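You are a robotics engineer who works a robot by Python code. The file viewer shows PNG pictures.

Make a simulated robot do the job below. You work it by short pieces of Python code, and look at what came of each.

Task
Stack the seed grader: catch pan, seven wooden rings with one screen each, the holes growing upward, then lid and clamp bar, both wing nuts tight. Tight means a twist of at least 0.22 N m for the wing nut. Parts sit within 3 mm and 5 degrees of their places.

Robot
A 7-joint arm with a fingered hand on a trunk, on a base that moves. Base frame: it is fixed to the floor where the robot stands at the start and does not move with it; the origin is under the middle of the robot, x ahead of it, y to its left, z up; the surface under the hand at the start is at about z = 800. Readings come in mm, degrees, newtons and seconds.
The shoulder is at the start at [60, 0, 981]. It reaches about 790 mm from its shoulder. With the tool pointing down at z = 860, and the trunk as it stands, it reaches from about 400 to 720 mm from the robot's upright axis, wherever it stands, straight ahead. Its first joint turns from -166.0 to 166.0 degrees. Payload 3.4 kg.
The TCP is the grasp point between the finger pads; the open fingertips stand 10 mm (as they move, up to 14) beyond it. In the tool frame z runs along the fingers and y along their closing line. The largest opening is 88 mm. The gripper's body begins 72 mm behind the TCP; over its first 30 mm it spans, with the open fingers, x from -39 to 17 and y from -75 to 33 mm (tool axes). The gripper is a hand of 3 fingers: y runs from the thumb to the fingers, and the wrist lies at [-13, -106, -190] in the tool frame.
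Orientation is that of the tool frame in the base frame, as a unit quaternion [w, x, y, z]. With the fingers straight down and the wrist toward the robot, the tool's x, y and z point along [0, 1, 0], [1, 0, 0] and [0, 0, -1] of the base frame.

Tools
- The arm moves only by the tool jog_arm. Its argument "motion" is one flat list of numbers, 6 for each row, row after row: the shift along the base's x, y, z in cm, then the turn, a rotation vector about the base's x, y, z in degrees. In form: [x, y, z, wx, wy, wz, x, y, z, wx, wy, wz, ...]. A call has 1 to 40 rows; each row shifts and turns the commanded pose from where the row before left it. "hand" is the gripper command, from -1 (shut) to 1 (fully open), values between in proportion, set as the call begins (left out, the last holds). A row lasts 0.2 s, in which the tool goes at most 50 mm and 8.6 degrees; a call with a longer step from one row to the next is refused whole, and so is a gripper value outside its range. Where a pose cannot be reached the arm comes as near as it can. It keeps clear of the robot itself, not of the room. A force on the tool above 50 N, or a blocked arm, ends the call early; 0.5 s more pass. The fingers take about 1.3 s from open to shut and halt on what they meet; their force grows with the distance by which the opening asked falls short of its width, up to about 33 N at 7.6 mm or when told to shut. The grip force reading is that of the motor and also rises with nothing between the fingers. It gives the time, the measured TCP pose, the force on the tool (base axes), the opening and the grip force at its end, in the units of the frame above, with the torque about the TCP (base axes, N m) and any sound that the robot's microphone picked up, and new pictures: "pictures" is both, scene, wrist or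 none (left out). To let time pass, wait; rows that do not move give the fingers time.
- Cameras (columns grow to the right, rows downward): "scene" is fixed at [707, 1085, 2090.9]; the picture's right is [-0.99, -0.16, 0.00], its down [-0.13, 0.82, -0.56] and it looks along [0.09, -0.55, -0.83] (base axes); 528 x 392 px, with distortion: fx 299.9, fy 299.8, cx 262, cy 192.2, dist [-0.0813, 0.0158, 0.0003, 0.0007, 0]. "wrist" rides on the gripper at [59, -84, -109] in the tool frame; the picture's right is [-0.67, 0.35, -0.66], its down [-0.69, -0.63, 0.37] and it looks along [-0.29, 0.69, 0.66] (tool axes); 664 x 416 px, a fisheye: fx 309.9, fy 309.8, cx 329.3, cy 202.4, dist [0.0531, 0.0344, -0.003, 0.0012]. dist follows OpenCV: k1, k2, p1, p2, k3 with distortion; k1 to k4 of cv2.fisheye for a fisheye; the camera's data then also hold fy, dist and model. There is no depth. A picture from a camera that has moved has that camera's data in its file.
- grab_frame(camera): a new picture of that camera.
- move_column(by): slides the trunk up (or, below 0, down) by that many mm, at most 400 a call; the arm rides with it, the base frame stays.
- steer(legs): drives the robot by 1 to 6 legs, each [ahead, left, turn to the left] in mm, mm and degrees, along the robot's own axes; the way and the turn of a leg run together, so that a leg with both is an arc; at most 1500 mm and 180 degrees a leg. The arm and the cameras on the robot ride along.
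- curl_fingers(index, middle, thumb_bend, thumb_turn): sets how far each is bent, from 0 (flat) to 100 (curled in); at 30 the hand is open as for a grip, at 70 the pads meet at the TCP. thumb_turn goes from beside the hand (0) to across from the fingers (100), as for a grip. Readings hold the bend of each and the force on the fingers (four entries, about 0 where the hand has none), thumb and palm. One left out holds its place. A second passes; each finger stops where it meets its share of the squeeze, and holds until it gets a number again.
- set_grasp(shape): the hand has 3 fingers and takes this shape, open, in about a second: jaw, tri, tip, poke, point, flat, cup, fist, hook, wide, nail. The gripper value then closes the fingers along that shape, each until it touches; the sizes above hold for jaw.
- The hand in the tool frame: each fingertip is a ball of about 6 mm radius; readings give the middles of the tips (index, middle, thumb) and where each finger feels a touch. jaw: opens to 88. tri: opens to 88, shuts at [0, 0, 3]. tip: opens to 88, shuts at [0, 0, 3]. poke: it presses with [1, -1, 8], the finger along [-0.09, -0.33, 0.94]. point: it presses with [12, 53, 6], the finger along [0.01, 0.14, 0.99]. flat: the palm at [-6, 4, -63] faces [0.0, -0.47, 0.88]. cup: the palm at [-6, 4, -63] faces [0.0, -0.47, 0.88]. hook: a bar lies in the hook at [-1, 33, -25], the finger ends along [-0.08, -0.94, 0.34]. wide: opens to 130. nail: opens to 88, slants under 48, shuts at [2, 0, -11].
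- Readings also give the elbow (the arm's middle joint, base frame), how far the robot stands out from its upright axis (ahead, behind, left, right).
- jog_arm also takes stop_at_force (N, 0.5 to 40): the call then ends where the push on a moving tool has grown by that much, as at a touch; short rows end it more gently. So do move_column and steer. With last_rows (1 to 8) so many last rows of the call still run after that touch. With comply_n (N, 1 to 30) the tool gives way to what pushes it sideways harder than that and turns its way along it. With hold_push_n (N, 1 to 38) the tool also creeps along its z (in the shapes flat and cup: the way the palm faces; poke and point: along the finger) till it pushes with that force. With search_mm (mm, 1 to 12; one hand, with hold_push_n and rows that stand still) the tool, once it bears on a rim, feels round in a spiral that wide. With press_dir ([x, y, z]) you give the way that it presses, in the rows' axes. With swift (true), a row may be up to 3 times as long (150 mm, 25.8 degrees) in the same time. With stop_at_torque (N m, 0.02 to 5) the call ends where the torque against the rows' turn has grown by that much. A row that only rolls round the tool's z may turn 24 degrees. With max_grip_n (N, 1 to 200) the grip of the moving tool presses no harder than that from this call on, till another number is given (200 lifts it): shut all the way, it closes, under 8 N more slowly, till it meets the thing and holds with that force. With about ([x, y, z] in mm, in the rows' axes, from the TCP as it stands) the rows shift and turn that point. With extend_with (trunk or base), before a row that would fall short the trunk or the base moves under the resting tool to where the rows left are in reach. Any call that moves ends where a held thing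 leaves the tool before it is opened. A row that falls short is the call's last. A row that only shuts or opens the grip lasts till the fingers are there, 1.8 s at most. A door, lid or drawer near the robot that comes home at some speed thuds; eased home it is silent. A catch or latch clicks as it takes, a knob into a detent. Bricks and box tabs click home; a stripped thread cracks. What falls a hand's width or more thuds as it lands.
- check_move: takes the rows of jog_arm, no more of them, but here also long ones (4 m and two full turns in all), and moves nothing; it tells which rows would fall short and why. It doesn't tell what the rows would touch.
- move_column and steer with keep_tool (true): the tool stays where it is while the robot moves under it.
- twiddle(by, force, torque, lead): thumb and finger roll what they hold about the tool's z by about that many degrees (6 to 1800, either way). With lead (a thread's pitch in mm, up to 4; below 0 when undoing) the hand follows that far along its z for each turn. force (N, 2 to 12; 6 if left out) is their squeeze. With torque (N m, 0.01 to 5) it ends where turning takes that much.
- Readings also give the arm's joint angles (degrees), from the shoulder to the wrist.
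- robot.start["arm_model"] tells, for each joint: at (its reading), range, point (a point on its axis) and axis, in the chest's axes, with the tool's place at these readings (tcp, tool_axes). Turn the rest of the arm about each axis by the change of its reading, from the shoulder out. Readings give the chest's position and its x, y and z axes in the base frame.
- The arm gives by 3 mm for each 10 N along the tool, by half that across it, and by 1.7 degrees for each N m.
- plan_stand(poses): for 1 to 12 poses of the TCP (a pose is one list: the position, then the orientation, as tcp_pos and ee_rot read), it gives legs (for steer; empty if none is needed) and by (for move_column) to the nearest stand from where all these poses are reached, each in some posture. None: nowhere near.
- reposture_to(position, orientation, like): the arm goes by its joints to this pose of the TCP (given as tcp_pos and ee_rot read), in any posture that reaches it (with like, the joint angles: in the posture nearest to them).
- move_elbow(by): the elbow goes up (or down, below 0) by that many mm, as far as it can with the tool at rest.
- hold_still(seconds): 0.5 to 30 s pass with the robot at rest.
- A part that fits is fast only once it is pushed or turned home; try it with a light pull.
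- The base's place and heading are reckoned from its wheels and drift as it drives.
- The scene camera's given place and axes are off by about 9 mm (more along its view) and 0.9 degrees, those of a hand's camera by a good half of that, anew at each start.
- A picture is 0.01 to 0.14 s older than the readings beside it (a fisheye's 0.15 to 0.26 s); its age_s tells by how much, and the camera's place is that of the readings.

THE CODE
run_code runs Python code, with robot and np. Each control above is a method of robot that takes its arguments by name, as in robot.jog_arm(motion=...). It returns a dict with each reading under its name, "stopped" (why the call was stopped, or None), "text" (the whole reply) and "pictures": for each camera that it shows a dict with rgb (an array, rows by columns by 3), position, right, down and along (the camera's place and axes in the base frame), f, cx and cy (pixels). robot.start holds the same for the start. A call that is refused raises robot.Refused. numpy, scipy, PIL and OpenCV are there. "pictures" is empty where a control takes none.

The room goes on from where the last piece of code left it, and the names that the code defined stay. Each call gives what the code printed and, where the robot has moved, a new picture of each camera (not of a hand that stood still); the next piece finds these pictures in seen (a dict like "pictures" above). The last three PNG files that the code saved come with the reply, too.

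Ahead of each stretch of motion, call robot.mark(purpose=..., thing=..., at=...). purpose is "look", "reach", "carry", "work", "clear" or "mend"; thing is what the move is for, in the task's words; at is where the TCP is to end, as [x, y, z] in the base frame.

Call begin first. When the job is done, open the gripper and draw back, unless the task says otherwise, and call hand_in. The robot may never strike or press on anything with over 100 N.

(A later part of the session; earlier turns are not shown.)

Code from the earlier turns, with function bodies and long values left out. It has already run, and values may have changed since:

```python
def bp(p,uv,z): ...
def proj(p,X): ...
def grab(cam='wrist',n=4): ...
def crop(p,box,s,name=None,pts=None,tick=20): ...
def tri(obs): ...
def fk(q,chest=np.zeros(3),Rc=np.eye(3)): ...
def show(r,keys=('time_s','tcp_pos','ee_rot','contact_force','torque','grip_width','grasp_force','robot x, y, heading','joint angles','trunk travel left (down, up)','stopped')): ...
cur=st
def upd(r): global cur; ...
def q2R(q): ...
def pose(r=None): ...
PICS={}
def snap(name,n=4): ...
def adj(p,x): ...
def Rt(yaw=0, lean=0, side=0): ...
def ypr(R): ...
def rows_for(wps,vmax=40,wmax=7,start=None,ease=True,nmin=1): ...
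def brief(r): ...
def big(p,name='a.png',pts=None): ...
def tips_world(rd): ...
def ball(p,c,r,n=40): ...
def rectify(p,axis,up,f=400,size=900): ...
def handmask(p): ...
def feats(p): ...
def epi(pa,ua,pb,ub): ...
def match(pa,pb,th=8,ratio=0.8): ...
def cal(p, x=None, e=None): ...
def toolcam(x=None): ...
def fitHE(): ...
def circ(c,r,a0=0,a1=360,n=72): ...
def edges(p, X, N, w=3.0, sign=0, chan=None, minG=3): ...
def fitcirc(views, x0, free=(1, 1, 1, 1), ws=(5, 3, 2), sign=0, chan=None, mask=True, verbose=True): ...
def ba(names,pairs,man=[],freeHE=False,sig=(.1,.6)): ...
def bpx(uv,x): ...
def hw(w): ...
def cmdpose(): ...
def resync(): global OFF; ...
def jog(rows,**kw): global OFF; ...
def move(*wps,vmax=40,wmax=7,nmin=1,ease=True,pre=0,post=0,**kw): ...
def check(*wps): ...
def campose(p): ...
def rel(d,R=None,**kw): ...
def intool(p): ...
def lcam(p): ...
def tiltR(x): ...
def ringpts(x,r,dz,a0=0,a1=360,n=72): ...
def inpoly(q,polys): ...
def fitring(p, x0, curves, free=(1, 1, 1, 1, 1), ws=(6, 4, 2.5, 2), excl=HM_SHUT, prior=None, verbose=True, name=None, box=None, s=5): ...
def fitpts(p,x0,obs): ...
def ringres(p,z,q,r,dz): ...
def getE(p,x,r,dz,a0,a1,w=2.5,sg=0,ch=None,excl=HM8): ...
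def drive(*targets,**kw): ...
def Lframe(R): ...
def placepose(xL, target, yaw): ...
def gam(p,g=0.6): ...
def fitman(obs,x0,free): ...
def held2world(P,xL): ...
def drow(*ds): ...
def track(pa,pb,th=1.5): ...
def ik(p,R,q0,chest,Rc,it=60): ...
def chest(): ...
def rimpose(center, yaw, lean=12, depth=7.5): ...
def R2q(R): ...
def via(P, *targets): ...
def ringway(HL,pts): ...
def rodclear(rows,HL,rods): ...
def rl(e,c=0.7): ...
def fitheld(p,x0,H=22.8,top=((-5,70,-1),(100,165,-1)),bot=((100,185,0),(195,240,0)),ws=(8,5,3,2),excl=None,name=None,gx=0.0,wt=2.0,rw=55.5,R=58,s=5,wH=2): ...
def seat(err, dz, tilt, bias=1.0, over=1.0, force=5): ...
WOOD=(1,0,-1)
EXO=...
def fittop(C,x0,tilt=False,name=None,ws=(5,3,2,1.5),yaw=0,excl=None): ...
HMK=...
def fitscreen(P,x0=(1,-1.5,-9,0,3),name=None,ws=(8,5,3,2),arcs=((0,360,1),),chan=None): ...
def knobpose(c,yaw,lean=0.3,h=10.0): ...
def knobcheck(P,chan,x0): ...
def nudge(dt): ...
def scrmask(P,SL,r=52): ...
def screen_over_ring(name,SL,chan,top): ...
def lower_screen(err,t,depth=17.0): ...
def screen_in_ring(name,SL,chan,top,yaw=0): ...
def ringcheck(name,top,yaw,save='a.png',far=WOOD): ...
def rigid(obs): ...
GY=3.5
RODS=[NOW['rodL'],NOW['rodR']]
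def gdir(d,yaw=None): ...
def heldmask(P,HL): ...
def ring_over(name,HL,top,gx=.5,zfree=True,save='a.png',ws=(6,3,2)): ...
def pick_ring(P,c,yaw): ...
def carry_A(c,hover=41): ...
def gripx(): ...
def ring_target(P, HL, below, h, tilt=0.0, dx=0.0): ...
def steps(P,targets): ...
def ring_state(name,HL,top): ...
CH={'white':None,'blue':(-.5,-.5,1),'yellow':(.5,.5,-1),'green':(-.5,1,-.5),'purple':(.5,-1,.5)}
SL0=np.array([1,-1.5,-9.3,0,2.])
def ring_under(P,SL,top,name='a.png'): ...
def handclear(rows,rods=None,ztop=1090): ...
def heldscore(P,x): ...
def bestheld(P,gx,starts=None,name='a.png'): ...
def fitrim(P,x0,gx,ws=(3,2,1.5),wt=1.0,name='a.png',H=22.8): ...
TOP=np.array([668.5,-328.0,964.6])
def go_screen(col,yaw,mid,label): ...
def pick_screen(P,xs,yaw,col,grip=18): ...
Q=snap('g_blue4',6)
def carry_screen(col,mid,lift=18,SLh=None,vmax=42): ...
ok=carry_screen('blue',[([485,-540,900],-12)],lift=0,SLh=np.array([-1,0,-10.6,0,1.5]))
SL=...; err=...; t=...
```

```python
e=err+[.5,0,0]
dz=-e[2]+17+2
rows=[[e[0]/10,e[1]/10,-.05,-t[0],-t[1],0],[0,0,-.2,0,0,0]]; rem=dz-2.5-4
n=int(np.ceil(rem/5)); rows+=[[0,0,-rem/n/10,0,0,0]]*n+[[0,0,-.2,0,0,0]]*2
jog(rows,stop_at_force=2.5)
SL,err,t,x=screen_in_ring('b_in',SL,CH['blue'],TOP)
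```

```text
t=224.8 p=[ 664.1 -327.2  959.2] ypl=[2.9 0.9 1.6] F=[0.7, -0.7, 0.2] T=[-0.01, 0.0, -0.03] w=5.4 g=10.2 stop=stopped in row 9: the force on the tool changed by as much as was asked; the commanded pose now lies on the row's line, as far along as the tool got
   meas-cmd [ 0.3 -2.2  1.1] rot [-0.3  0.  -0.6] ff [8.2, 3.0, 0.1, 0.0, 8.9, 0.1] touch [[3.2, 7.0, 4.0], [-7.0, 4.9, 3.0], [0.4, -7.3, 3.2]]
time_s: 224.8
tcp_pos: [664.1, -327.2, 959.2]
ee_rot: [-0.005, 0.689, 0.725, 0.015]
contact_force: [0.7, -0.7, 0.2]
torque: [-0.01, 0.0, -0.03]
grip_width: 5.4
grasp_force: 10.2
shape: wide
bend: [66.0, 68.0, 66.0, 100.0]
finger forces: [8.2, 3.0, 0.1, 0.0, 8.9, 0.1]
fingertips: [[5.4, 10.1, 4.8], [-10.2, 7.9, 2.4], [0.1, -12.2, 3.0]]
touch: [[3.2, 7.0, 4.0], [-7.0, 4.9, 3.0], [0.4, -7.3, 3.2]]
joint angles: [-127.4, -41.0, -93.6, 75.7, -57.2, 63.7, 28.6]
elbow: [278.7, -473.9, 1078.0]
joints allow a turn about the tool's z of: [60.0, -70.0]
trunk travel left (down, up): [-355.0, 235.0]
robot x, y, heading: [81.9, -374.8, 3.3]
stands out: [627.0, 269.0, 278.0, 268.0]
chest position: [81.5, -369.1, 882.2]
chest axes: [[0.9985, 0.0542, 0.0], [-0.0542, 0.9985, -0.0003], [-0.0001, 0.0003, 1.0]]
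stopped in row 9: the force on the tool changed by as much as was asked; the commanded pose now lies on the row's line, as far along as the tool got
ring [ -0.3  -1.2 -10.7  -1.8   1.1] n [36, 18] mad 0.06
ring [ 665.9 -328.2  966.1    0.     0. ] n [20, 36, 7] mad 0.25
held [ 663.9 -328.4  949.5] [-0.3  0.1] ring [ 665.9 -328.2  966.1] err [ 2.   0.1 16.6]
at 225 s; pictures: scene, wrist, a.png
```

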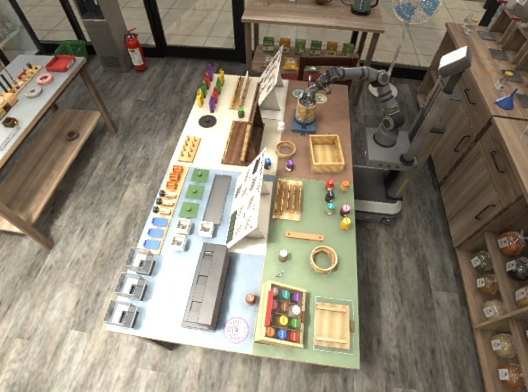

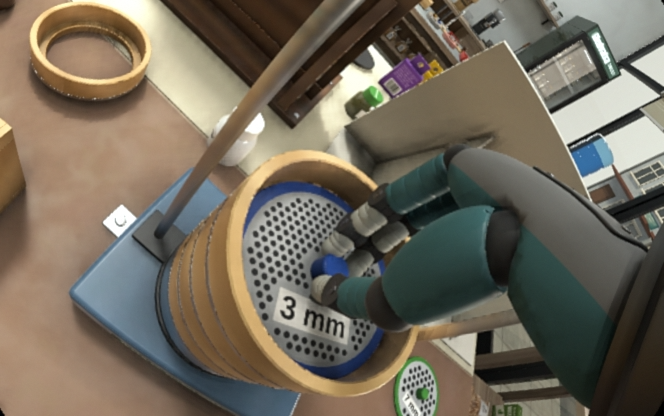

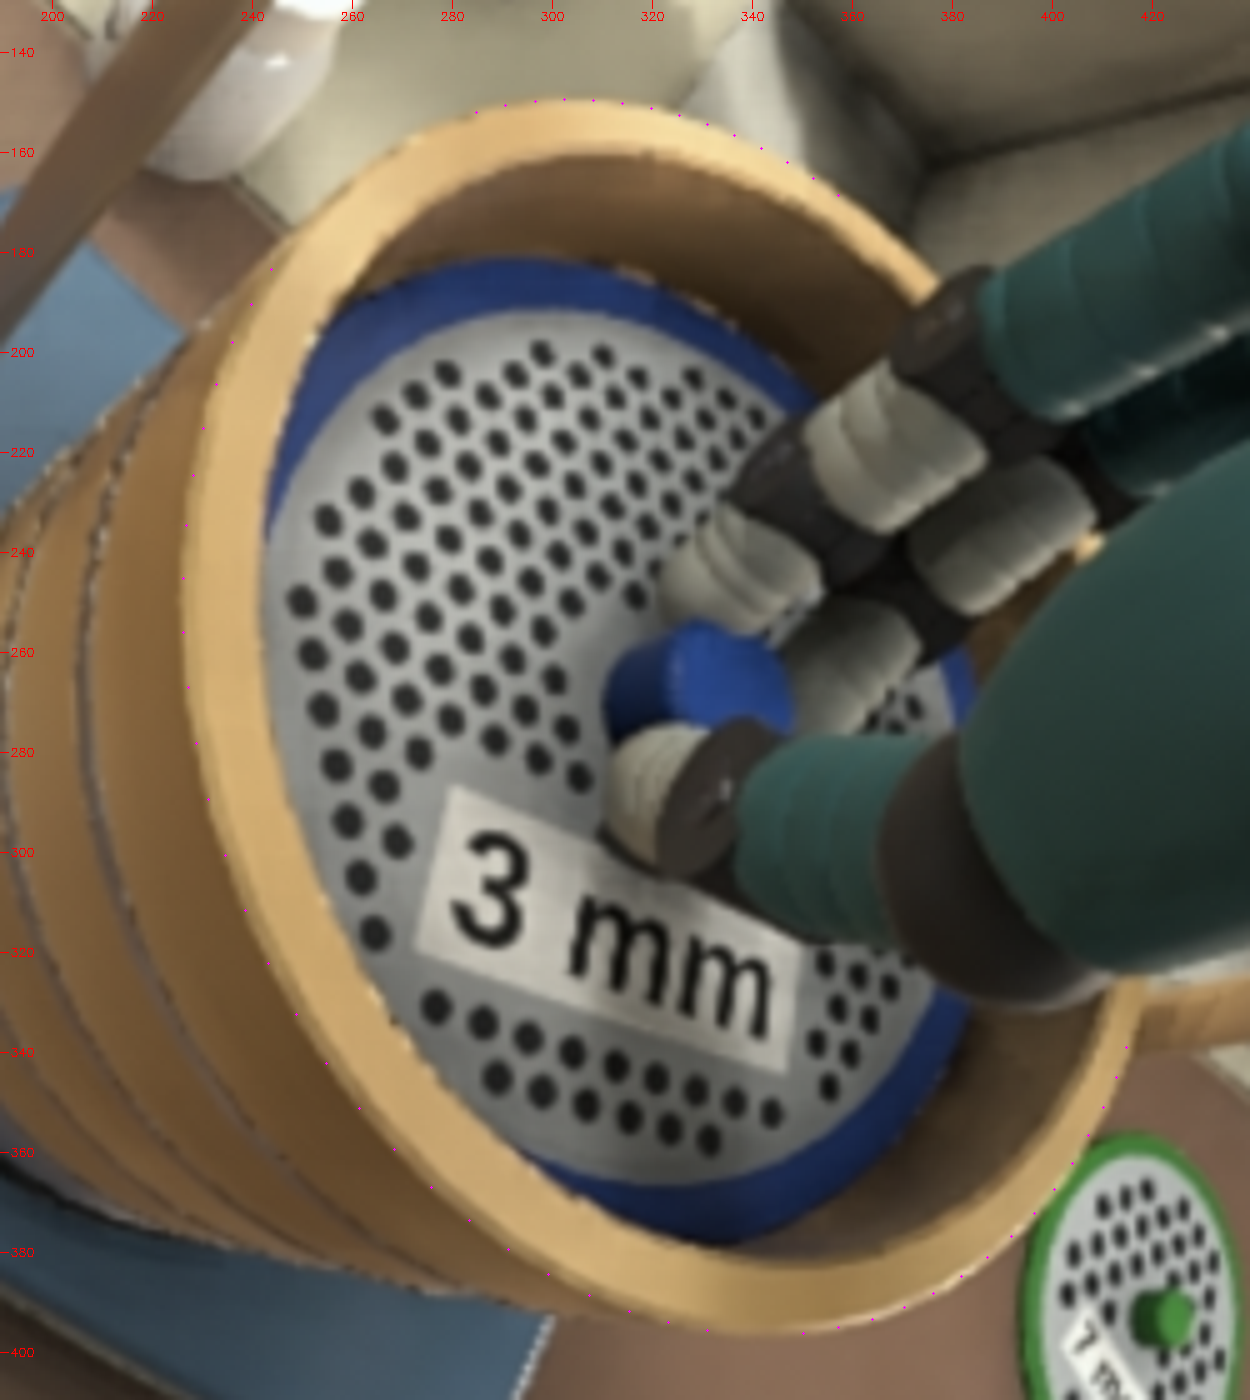

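```python
jog([[.16,0,.03,0,0,0]])
SL,err,t,x=screen_in_ring('b_in2',SL,CH['blue'],x)
P=PICS['b_over']; C=cal(P)
xa=fitring(C,[753,-66,829.5,0,0],[(58,0,0,200,0)],free=(1,1,0,0,0),excl=HMK,ws=(5,3,2),name='b.png')
```

```text
t=225.4 p=[ 665.1 -326.7  959.7] ypl=[2.9 0.9 1.6] F=[0.1, -0.3, -0.8] T=[0.02, 0.01, 0.02] w=7.3 g=9.1 stop=None
   meas-cmd [-0.6  0.5  0.2] rot [0. 0. 0.] ff [6.9, 2.4, 0.0, 0.0, 8.2, 0.1] touch [[3.6, 6.3, 2.6], [-5.4, 5.2, 3.1], [-0.1, -8.1, 2.7]]
ring [ -0.8  -0.5 -10.6  -1.6   1.1] n [36, 18] mad 0.06
ring [ 665.6 -328.4  965.7    0.     0. ] n [20, 39, 22] mad 0.31
held [ 663.8 -328.4  949. ] [0.1 0.2] ring [ 665.6 -328.4  965.7] err [ 1.8  0.1 16.7]
ring [749.1 -69.5 829.5   0.    0. ] n [78] mad 0.28
at 225 s; pictures: scene, wrist, a.png, b.png
```

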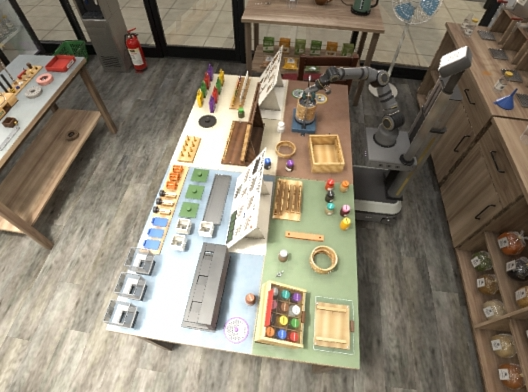

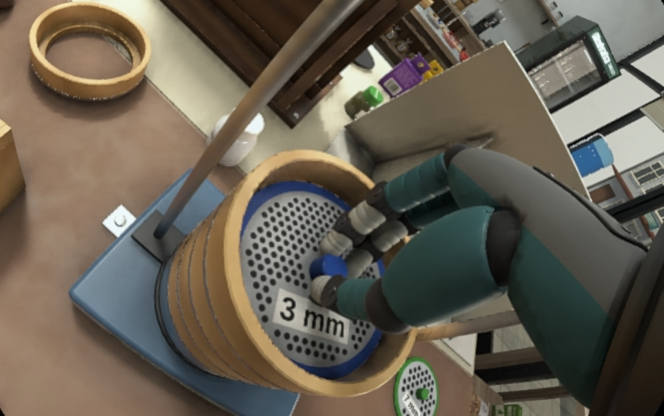

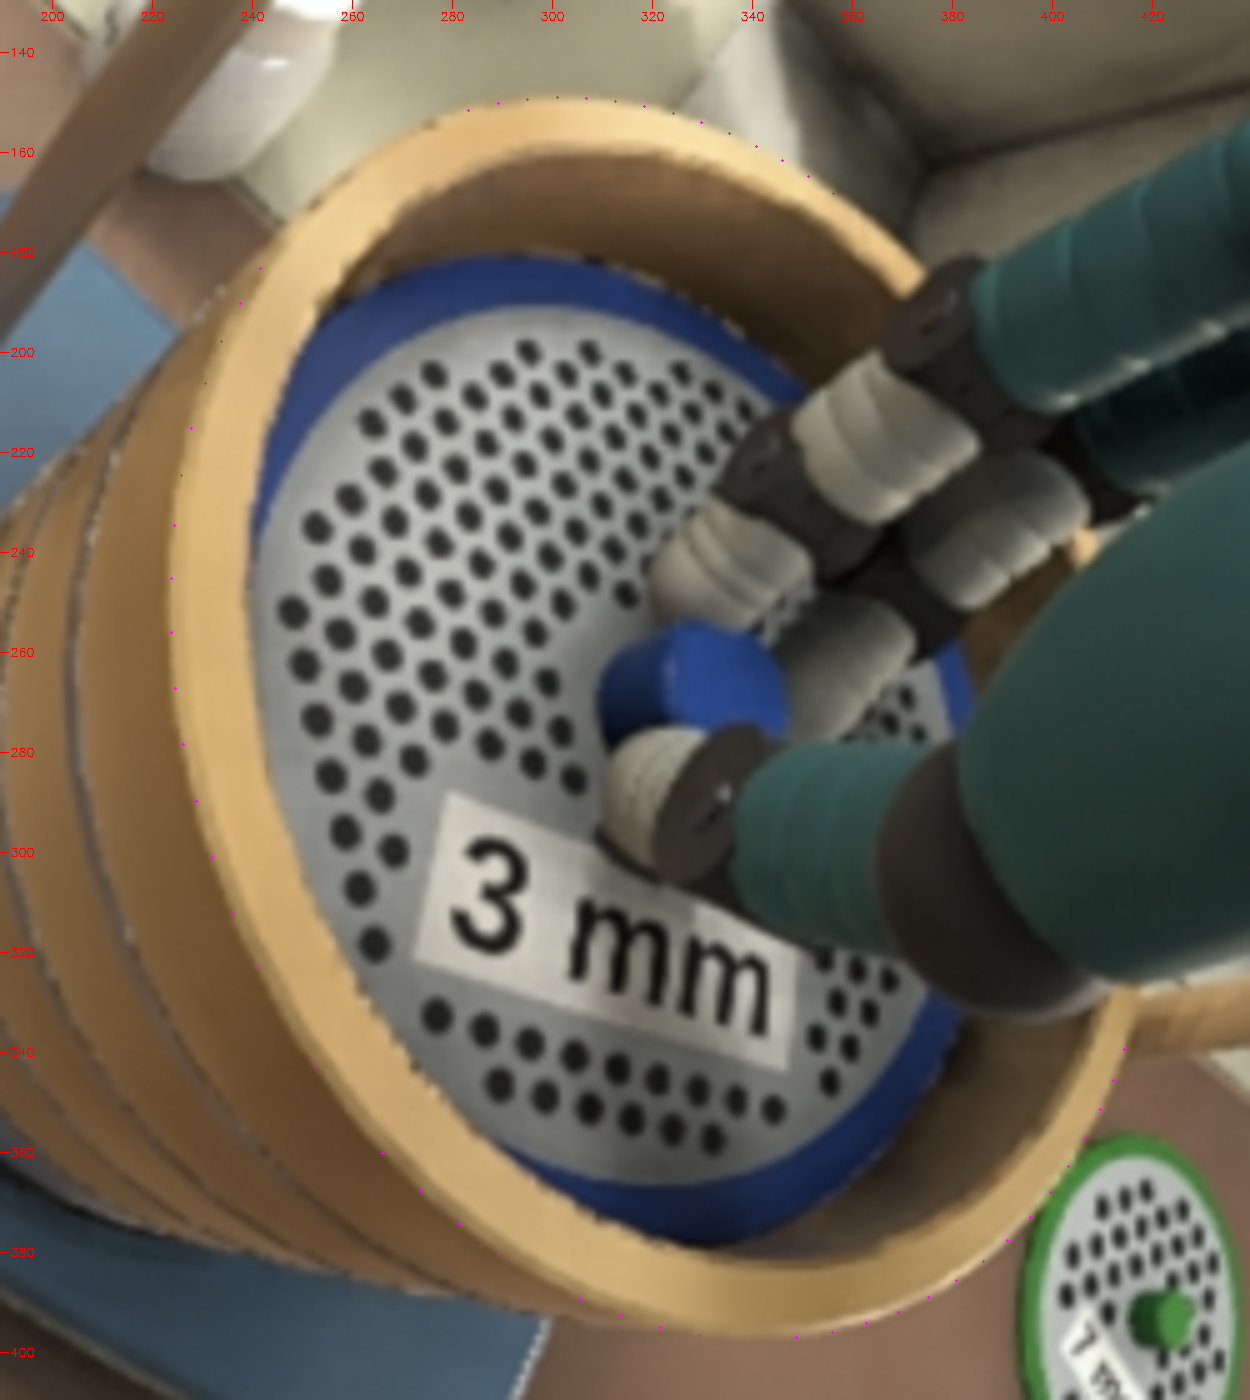

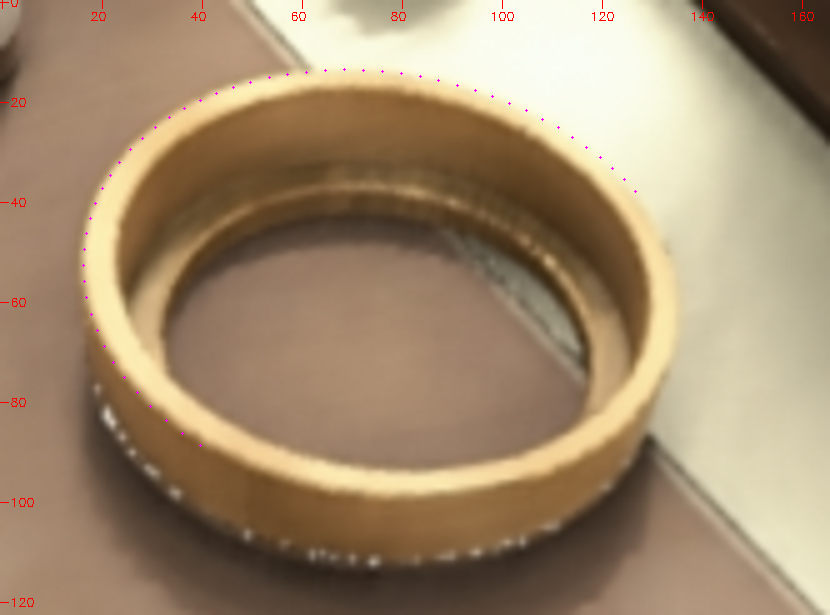

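```python
TOP=np.array([667.5,-328.4,965.0])
cA=np.array([752,-67.5,829.5])
p,R=cmdpose()
for AY2 in (22,30,36):
    gp,gR=rimpose(cA,AY2,12,9)
    wp=[(p+gdir([-8,2,42]),Rt(GY,4)),([590,-258,1005],Rt(9,9)),([590,-195,985],Rt(16,11)),([660,-135,925],Rt(AY2-3,12)),(gp+[-2,-1,26],gR)]
    r=check(*wp,gp); rows=rows_for(wp,42,start=cmdpose()); print(AY2,len(rows),handclear(rows))
    print((gp+np.array([[17,-75,-72],[-39,-75,-72],[63,-84,-109]])@gR.T))
```

```text
every row is in reach
fingertips at the last pose, as now bent (base frame): [[706.0, -79.0, 823.0], [711.0, -93.0, 822.0], [689.0, -94.0, 819.0]]
22 12 29.768286280053623
[[ 611.5 -104.9  878.1]
 [ 632.4 -156.8  878.1]
 [ 578.9  -68.4  912.4]]
every row is in reach
fingertips at the last pose, as now bent (base frame): [[708.0, -85.0, 823.0], [715.0, -99.0, 822.0], [693.0, -102.0, 819.0]]
30 12 29.83298654729488
[[ 618.  -124.1  878.1]
 [ 646.  -172.6  878.1]
 [ 580.7  -92.5  912.4]]
every row is in reach
fingertips at the last pose, as now bent (base frame): [[710.0, -90.0, 823.0], [719.0, -102.0, 823.0], [697.0, -108.0, 819.0]]
36 12 29.853353924291653
[[ 624.7 -137.8  878.1]
 [ 657.6 -183.1  878.1]
 [ 584.3 -110.2  912.4]]
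at 225 s; pictures: scene, wrist
```

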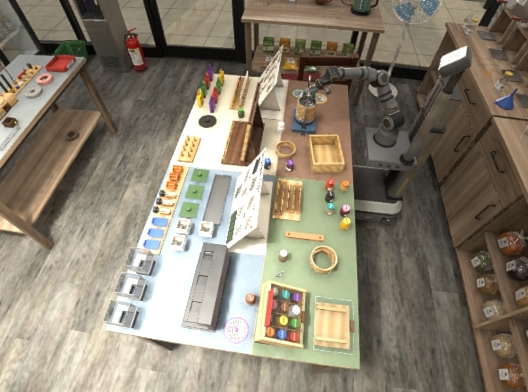

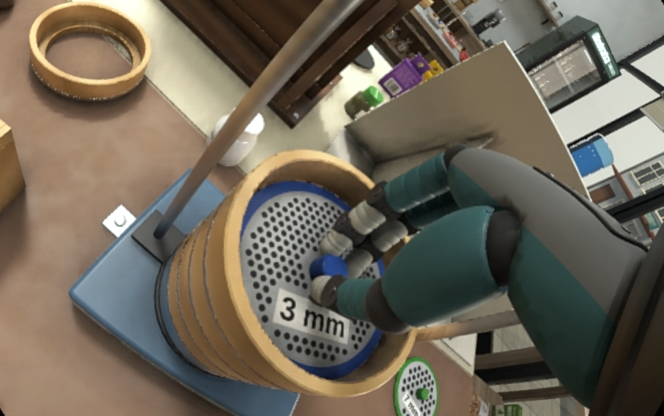

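```python
AY2=30; gp,gR=rimpose(cA,AY2,12,9)
robot.mark(purpose='clear',thing='3 mm screen',at=(p+[0,0,30]).tolist())
jog(np.vstack([np.zeros((2,6)),[[0.05,0,.8,0,0,0]]]),hand=hw(24))
robot.mark(purpose='reach',thing='wooden ring 5',at=gp.tolist())
wp=[(p+gdir([-8,2,42]),Rt(GY,4)),([590,-258,1005],Rt(9,9)),([590,-195,985],Rt(16,11)),([660,-135,925],Rt(AY2-3,12)),(gp+[-2,-1,26],gR)]
move(*wp,vmax=42); print(cur['joint angles'])
P,c=ringcheck('A5',cA,AY2); print(c)
```

```text
t=227.6 p=[ 665.9 -327.6  966.5] ypl=[2.9 0.9 1.8] F=[0.5, 0.7, -0.5] T=[-0.02, 0.0, 0.01] w=20.9 g=0.1 stop=None
   meas-cmd [-0.3 -0.4 -1. ] rot [0.2 0.  0. ] ff [0.1, 0.0, 0.1, 0.0, 0.0, 0.0] touch None
t=230.5 p=[703.3 -95.5 851.6] ypl=[30.  11.7  0.1] F=[-0.2, -0.2, -0.3] T=[0.01, -0.01, 0.0] w=20.9 g=0.0 stop=None
   meas-cmd [2.  0.1 2. ] rot [-0.   0.3  0. ] ff [0.0, 0.0, 0.1, 0.0, 0.0, 0.0] touch None
[-162.1, -53.0, -112.5, 72.4, -69.2, 38.3, 28.9]
ring [751.1 -65.4 825.7   0.    0. ] n [35, 32] mad 0.15
[751.1 -65.4 825.7]
at 230 s; pictures: scene, wrist, a.png
```

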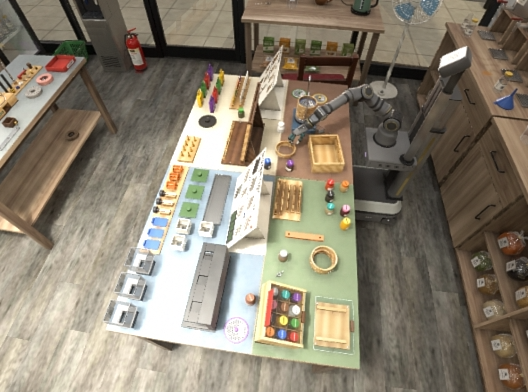

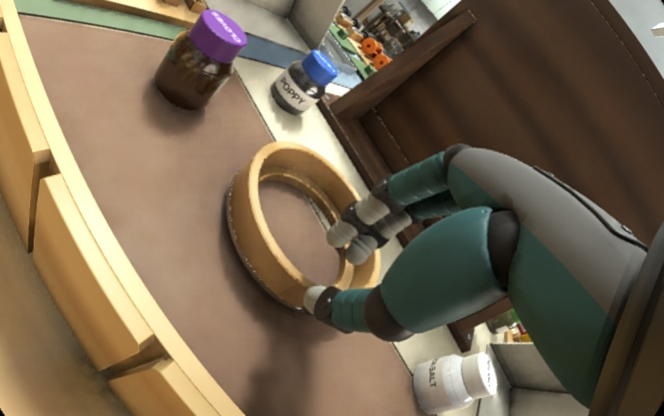

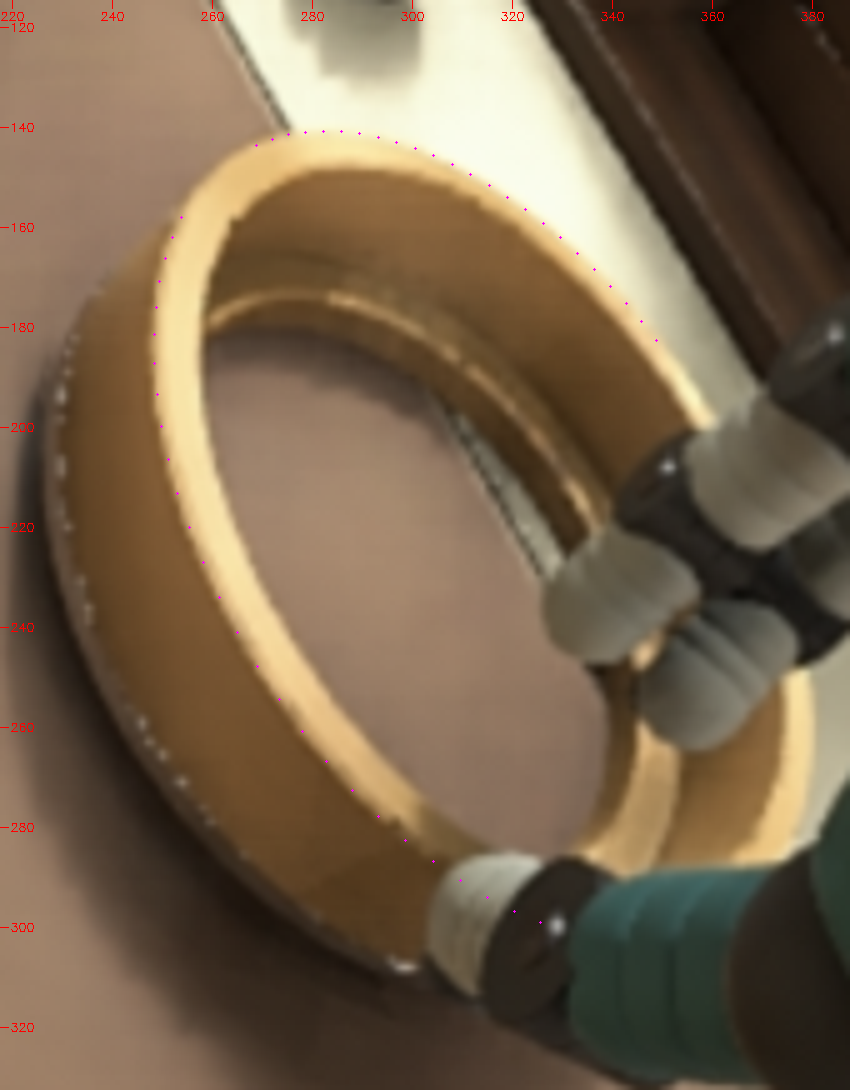

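```python
C=cal(P)
cv=[(58,0,-10+AY2,78+AY2,-1,WOOD),(58,0,100+AY2,165+AY2,-1),(53,0,AY2+10,AY2+70,1),(53,0,100+AY2,160+AY2,1),(58,0,-100+AY2,-50+AY2,0)]
x1=fitring(C,[*c,0,0],cv,free=(1,1,1,0,0),excl=EXO,ws=(2,1.5),name='a.png')
for z in (826,827.5,829): fitring(C,[*c[:2],z,0,0],cv,free=(1,1,0,0,0),excl=EXO,ws=(3,2,1.5))
```

```text
ring [750.6 -66.1 826.2   0.    0. ] n [35, 26, 24, 21, 0] mad 0.36
ring [750.8 -66.  826.    0.    0. ] n [35, 26, 24, 20, 0] mad 0.3
ring [749.2 -67.5 827.5   0.    0. ] n [35, 25, 24, 19, 0] mad 0.44
ring [747.1 -68.7 829.    0.    0. ] n [35, 23, 24, 16, 0] mad 0.51
at 230 s; pictures: a.png
```

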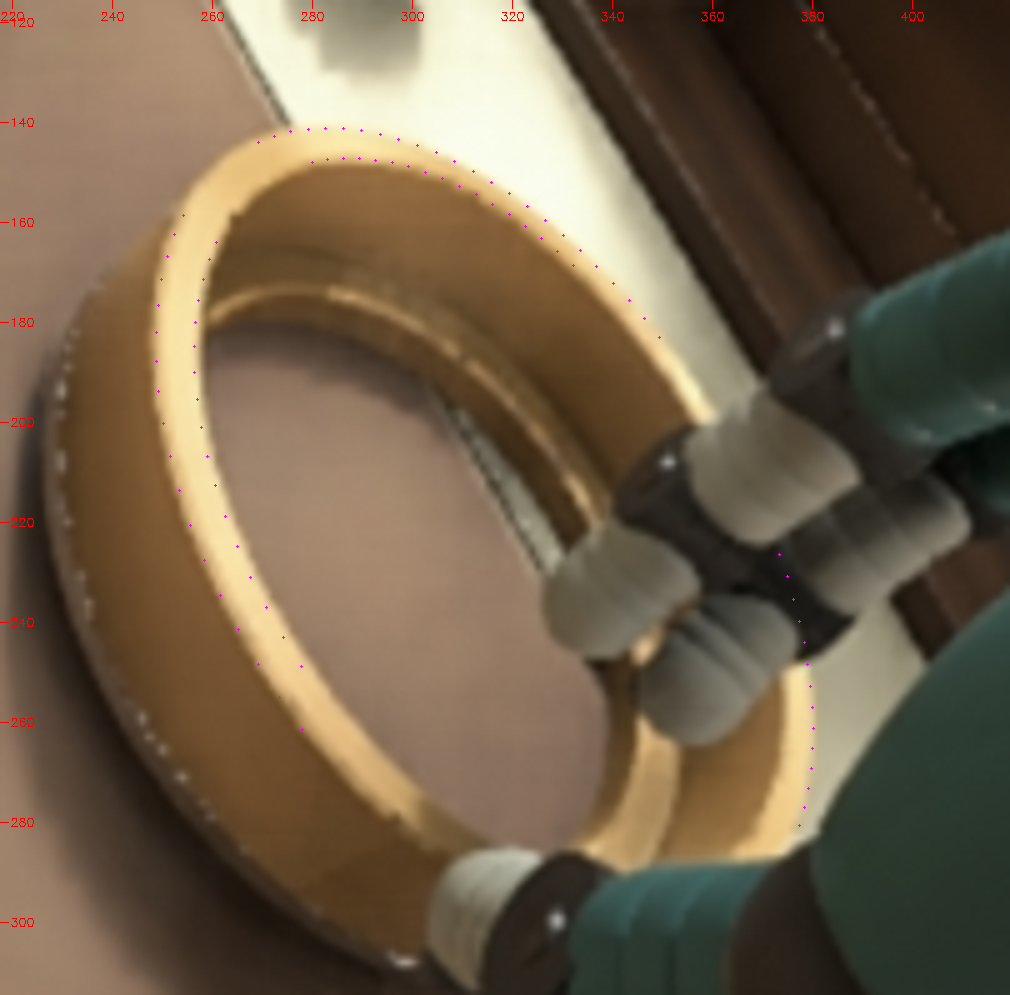

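```python
c=np.array([750.8,-66,826.2])
gp,gR=rimpose(c,AY2,12,9)
r=move(*via(P,(gp+[0,0,12],gR),gp),vmax=12,stop_at_force=5)
if not r['stopped']:
    jog([[0]*6],hand=-1,max_grip_n=200); ff=cur['finger forces']
    if min(ff[0],ff[1])>2 and ff[4]>10:
        robot.mark(purpose='carry',thing='wooden ring 5',at=(TOP+gdir([-55,0,18])).tolist())
        if carry_A(c,hover=42):
            P=snap('r5o',6); HL=bestheld(P,gripx())
```

```text
t=232.2 p=[701.1 -93.  820.4] ypl=[30.  11.9  0.1] F=[0.3, 0.1, 0.6] T=[0.02, 0.01, 0.01] w=20.9 g=0.0 stop=None
   meas-cmd [ 1.  -0.8  0.4] rot [0.  0.2 0. ] ff [0.0, 0.0, 0.0, 0.1, 0.0, 0.0] touch None
t=233.8 p=[701.1 -93.1 820.1] ypl=[30.1 11.9  0.1] F=[-0.3, 0.5, 0.0] T=[-0.01, 0.03, 0.02] w=0.1 g=32.4 stop=None
   meas-cmd [ 1.  -0.9  0.1] rot [0.  0.2 0.1] ff [22.0, 10.9, 0.1, 0.0, 32.8, 0.0] touch [[5.1, 0.6, 2.9], [-11.6, 1.6, 1.2], [-0.2, -5.0, 2.7]]
15 11.700534142902981
every row is in reach
fingertips at the last pose, as now bent (base frame): [[614.0, -323.0, 998.0], [616.0, -339.0, 1000.0], [603.0, -330.0, 998.0]]
t=237.5 p=[ 610.5 -329.3 1001.7] ypl=[ 3.6 11.9 -0. ] F=[0.3, 0.2, -0.8] T=[-0.01, 0.02, 0.0] w=0.1 g=33.3 stop=None
   meas-cmd [ 0.5 -1.   0.9] rot [-0.1  0.1  0.1] ff [23.6, 10.4, 0.0, 0.0, 34.2, 0.0] touch [[4.9, 0.6, 3.0], [-10.3, 3.5, 2.0], [-0.7, -3.7, 2.1]]
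[-101.4, -39.7, -68.1, 96.0, -64.6, 57.9, 37.9]
82 [ 55.3   3.6  -1.   -1.6  11.8 -22.9]
63 [ 53.9  -3.8 -14.5   0.   22.4 -22.5]
62 [ 53.9  -3.8 -14.5   0.1  22.4 -22.5]
52 [ 55.1   2.4  -3.8  -1.2  14.  -22.6]
52 [ 55.2   2.9  -3.2  -1.2  13.5 -22.5]
at 237 s; pictures: scene, wrist, a.png
```

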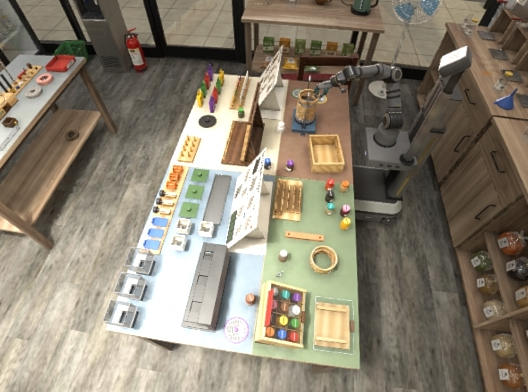

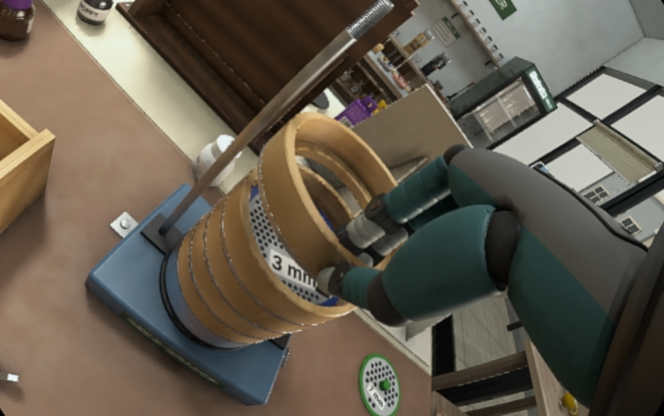

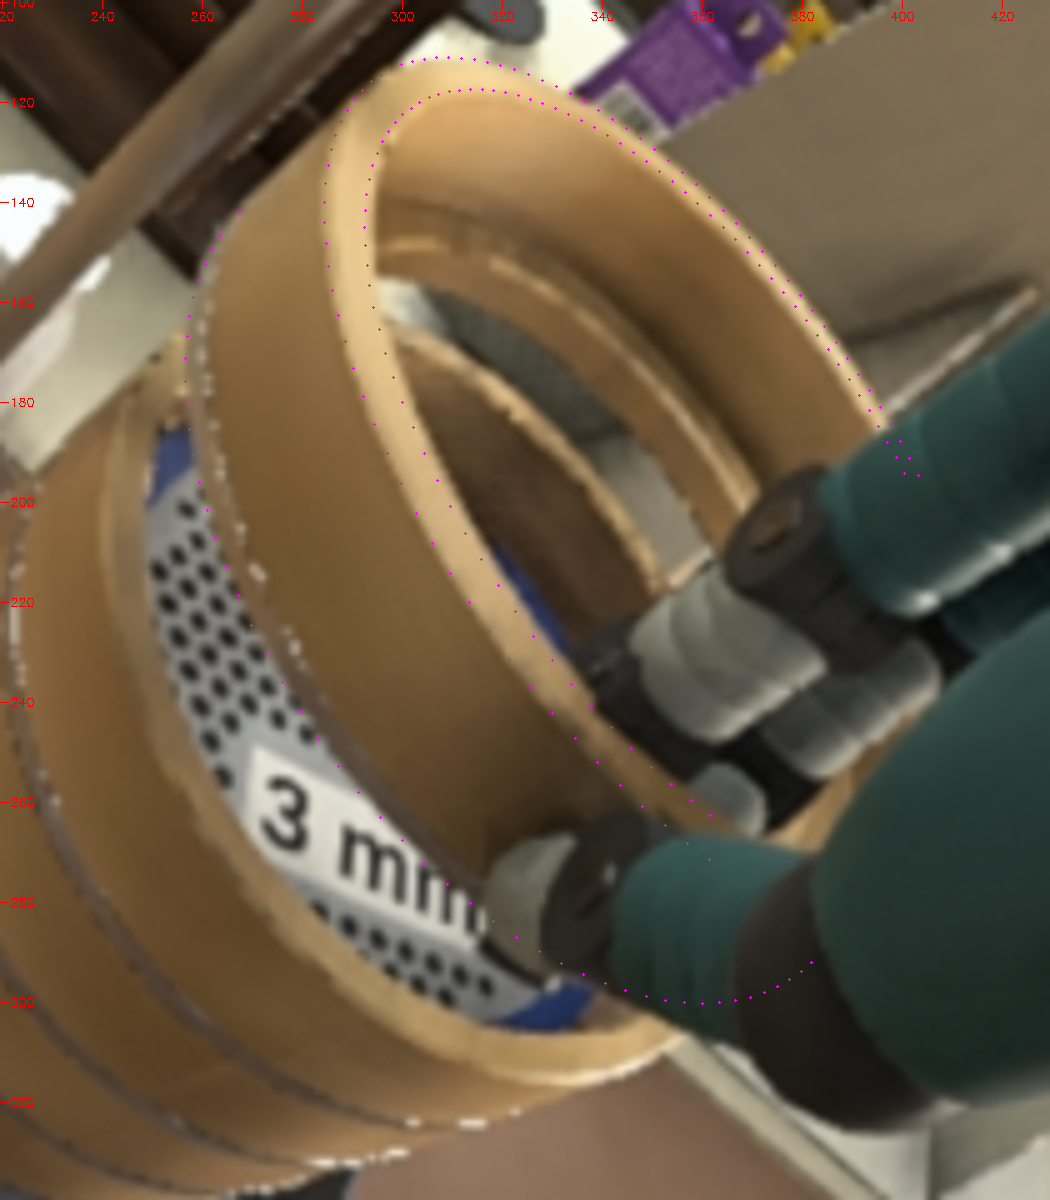

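```python
HL,err,t,x=ring_over('r5o',HL,TOP,gx=gripx(),ws=(2,2),save=None); P=PICS['r5o']
if np.linalg.norm(err[:2])<12 and np.linalg.norm(x-TOP)<4:
    jog(steps(P,[ring_target(P,HL,x,17,1.2,-.7),ring_target(P,HL,x,11,1.2,-.7),ring_target(P,HL,x,7.5,1.2,-.7)])+[[0]*6])
    HL,err,t,x=ring_over('r5p',HL,x,gx=gripx(),ws=(3,2,2)); P=PICS['r5p']
    H2=fitrim(P,HL,gripx(),name=None); print(held2world(P,H2))
```

```text
held [ 55.3   3.6  -1.   -1.6  11.8 -23. ] grip [-0.7  3.6  2.6] 49 33 mad 0.19 rms 0.4
ring [ 666.  -327.7  966.6    0.     0. ] n [0, 51] mad 0.28
held [ 665.  -322.2 1013.3] [-1.4 -0.2] below [ 666.  -327.7  966.6] err [  1.   -5.5 -23. ]
[[0.06, -0.52, -0.48, 1.32, 1.41, -0.03], [0.0, 0.0, -0.6, 0.0, 0.0, 0.0], [0.0, 0.0, -0.35, 0.0, 0.0, 0.0]]
t=238.5 p=[ 610.5 -334.3  987.8] ypl=[ 3.3 10.8  1.6] F=[0.4, -0.1, -0.4] T=[-0.01, 0.05, -0.02] w=0.1 g=32.9 stop=None
   meas-cmd [-0.2 -0.7  1.4] rot [ 0.2 -0.1  0.2] ff [23.7, 10.0, 0.0, 0.0, 33.6, 0.1] touch [[4.3, 0.6, 3.3], [-11.2, 2.1, 2.3], [-0.2, -3.8, 1.8]]
held [ 54.7   3.6  -0.6  -1.5  12.  -22.7] grip [-1.2  3.5  3.1] 45 29 mad 0.19 rms 0.4
ring [ 665.5 -328.5  966.5    0.     0. ] n [0, 26] mad 0.13
held [ 665.5 -329.6  998.2] [-0.1  1.2] below [ 665.5 -328.5  966.5] err [-0.1  1.1 -8. ]
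rim [54.5  2.7 -0.5 -1.4 11.9] [24, 23, 26, 19] 0.34 grip [-1.5  2.6  3. ]
(array([ 665.3, -330.5,  998.2]), array([-0. ,  1.1]))
at 238 s; pictures: scene, wrist, a.png
```

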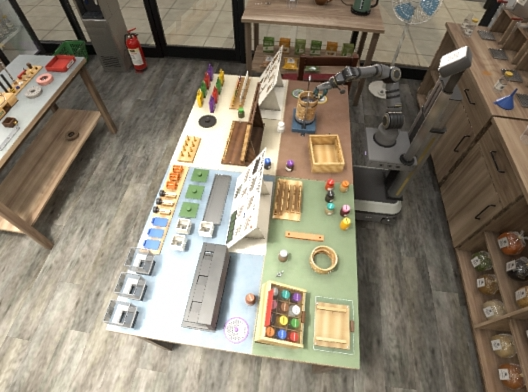

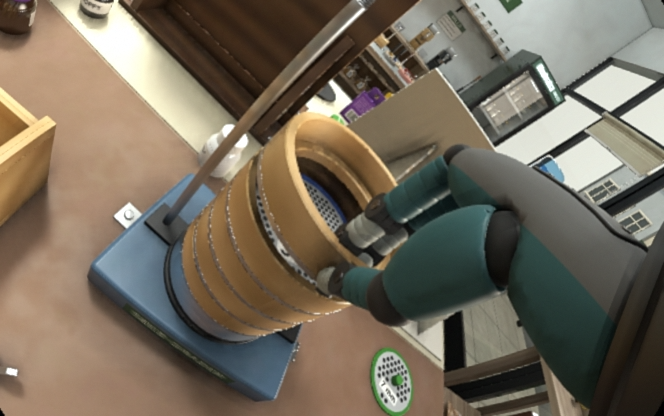

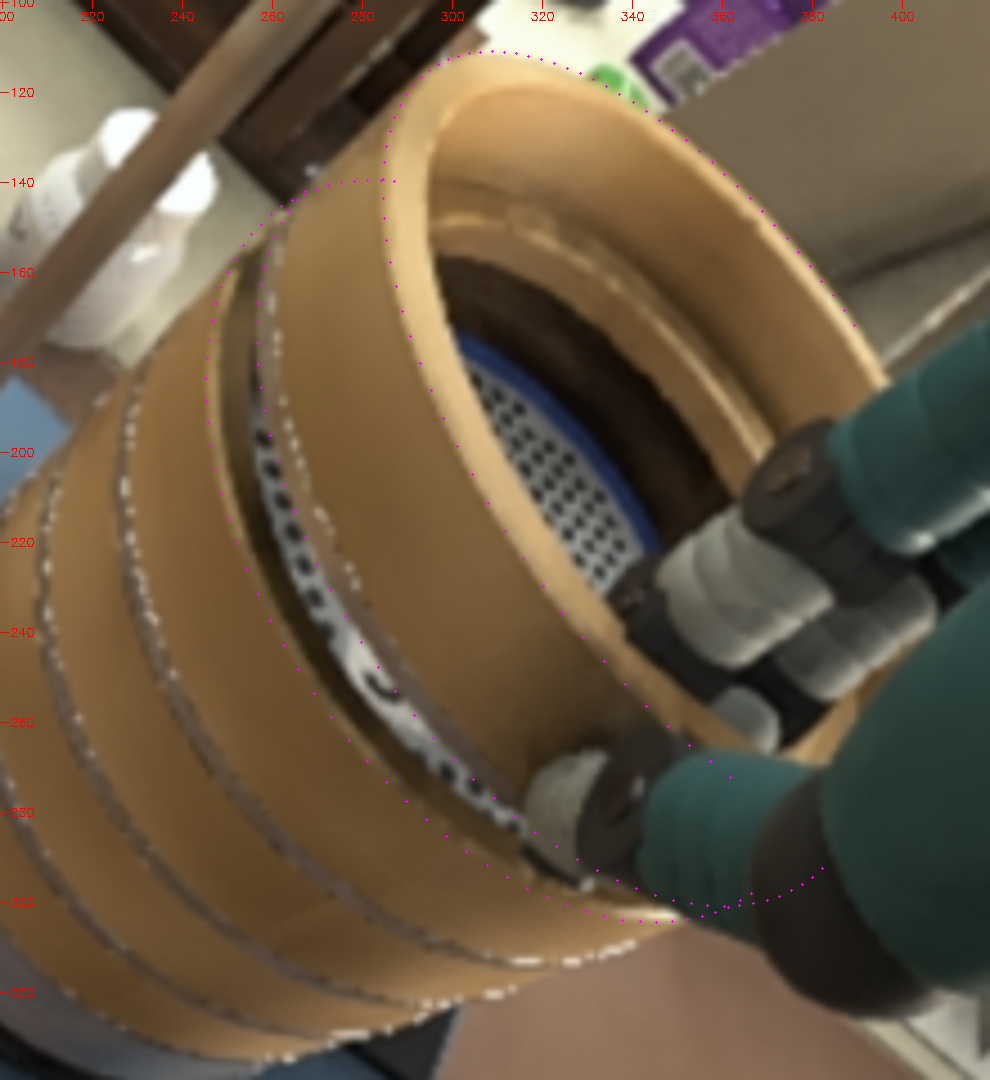

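```python
xx=x+[0,.5,0]
jog(steps(P,[ring_target(P,HL,xx,6.5,1.2,-.3),ring_target(P,HL,xx,4.5,1.1,-.1),ring_target(P,HL,xx,2.5,.9,0),ring_target(P,HL,xx,.8,.4,0),ring_target(P,HL,xx,-.8,0,0)]),stop_at_force=4)
P=snap('r5s',6); H2=fitrim(P,HL,gripx(),ws=(4,3,2,1.5)); h,t=held2world(P,H2); print(h,t,h[2]-x[2]-23.7)
```

```text
[[0.02, 0.17, -0.16, -0.0, -0.01, 0.0], [0.02, 0.0, -0.21, 0.01, -0.1, -0.0], [0.0, 0.0, -0.22, 0.01, -0.2, -0.0], [-0.01, -0.0, -0.22, 0.03, -0.5, -0.0], [-0.01, -0.0, -0.2, 0.02, -0.4, -0.0]]
t=239.9 p=[ 610.7 -332.   978.8] ypl=[ 3.3 12.   1.5] F=[0.7, -1.2, 2.9] T=[-0.03, 0.02, 0.03] w=0.1 g=33.3 stop=None
   meas-cmd [-0.1 -0.1  2.3] rot [ 0.1 -0.1  0.1] ff [23.9, 10.3, 0.1, 0.1, 33.3, 0.0] touch [[4.9, 1.0, 3.4], [-9.5, 1.4, 2.7], [0.3, -4.0, 2.2]]
rim [54.7  1.5  0.7 -2.7 11.2] [26, 23, 26, 15] 0.35 grip [-1.3  1.4  3.6]
[ 664.8 -328.1  991.6] [-1.1 -0.8] 1.4012105566555881
at 240 s; pictures: scene, wrist, a.png
```

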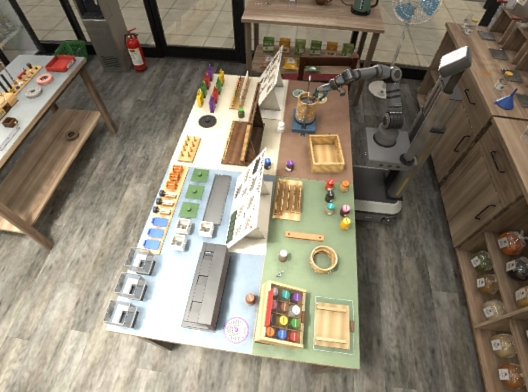

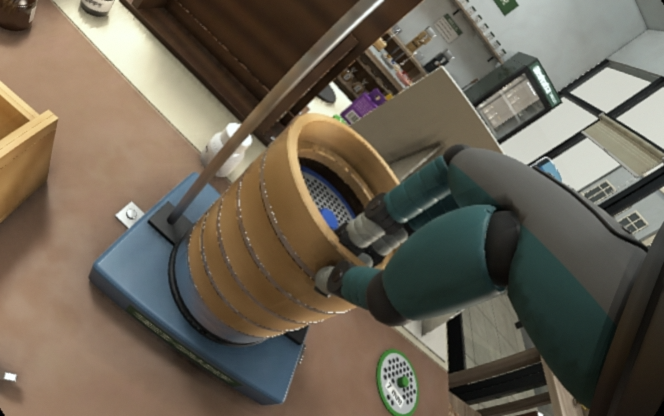

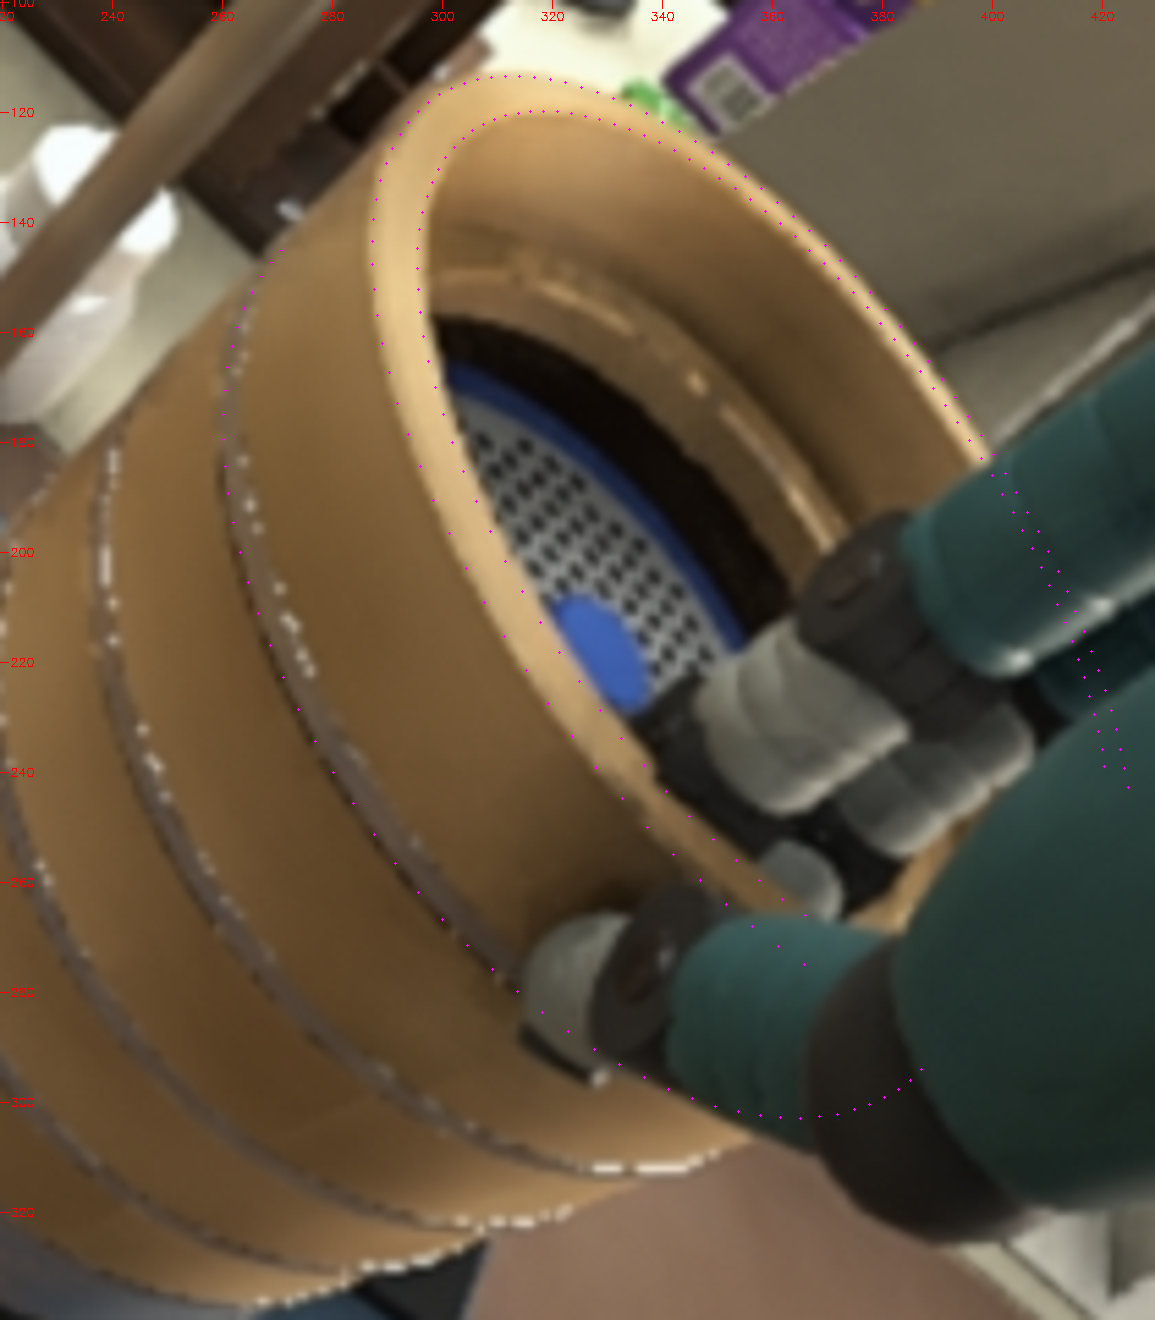

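```python
TOP=np.array([666.3,-328.3,989.7])
robot.mark(purpose='clear',thing='wooden ring 5',at=(cmdpose()[0]+[0,0,25]).tolist())
jog(np.vstack([np.zeros((2,6)),[[0,0,.6,0,0,0]]]),hand=hw(25))
Pr=snap('r5r',4); crop(Pr,(200,90,430,340),4,'b.png')
P,xs=go_screen('yellow',-15,[([560,-440,985],Rt(-6,5)),([575,-555,900],Rt(-14,1))],'4 mm screen')
```

```text
t=242.8 p=[ 611.6 -333.8  983.5] ypl=[ 3.3 12.   1.5] F=[0.0, 0.8, 0.9] T=[0.02, 0.02, -0.01] w=23.4 g=0.0 stop=None
   meas-cmd [ 0.8 -1.9  1. ] rot [ 0.1 -0.1  0.1] ff [0.0, 0.0, 0.0, 0.0, 0.1, 0.1] touch None
every row is in reach
fingertips at the last pose, as now bent (base frame): [[607.0, -582.0, 810.0], [603.0, -597.0, 809.0], [570.0, -578.0, 810.0]]
rod clearance 47.860701829345516
t=245.7 p=[ 587.8 -583.5  833.9] ypl=[-14.8   0.4  -0.3] F=[0.7, 0.2, 0.1] T=[0.0, 0.01, -0.04] w=23.4 g=0.0 stop=None
   meas-cmd [ 0.  -1.1 -0.5] rot [-0.3  0.   0.2] ff [0.0, 0.0, 0.1, 0.0, 0.0, 0.0] touch None
[-85.4, -58.6, -86.7, 100.5, -76.4, 53.8, 30.2]
ring [ 588.8 -585.9  803.7    0.     0. ] n [109] mad 0.16
at 246 s; pictures: scene, wrist, b.png, a.png
```

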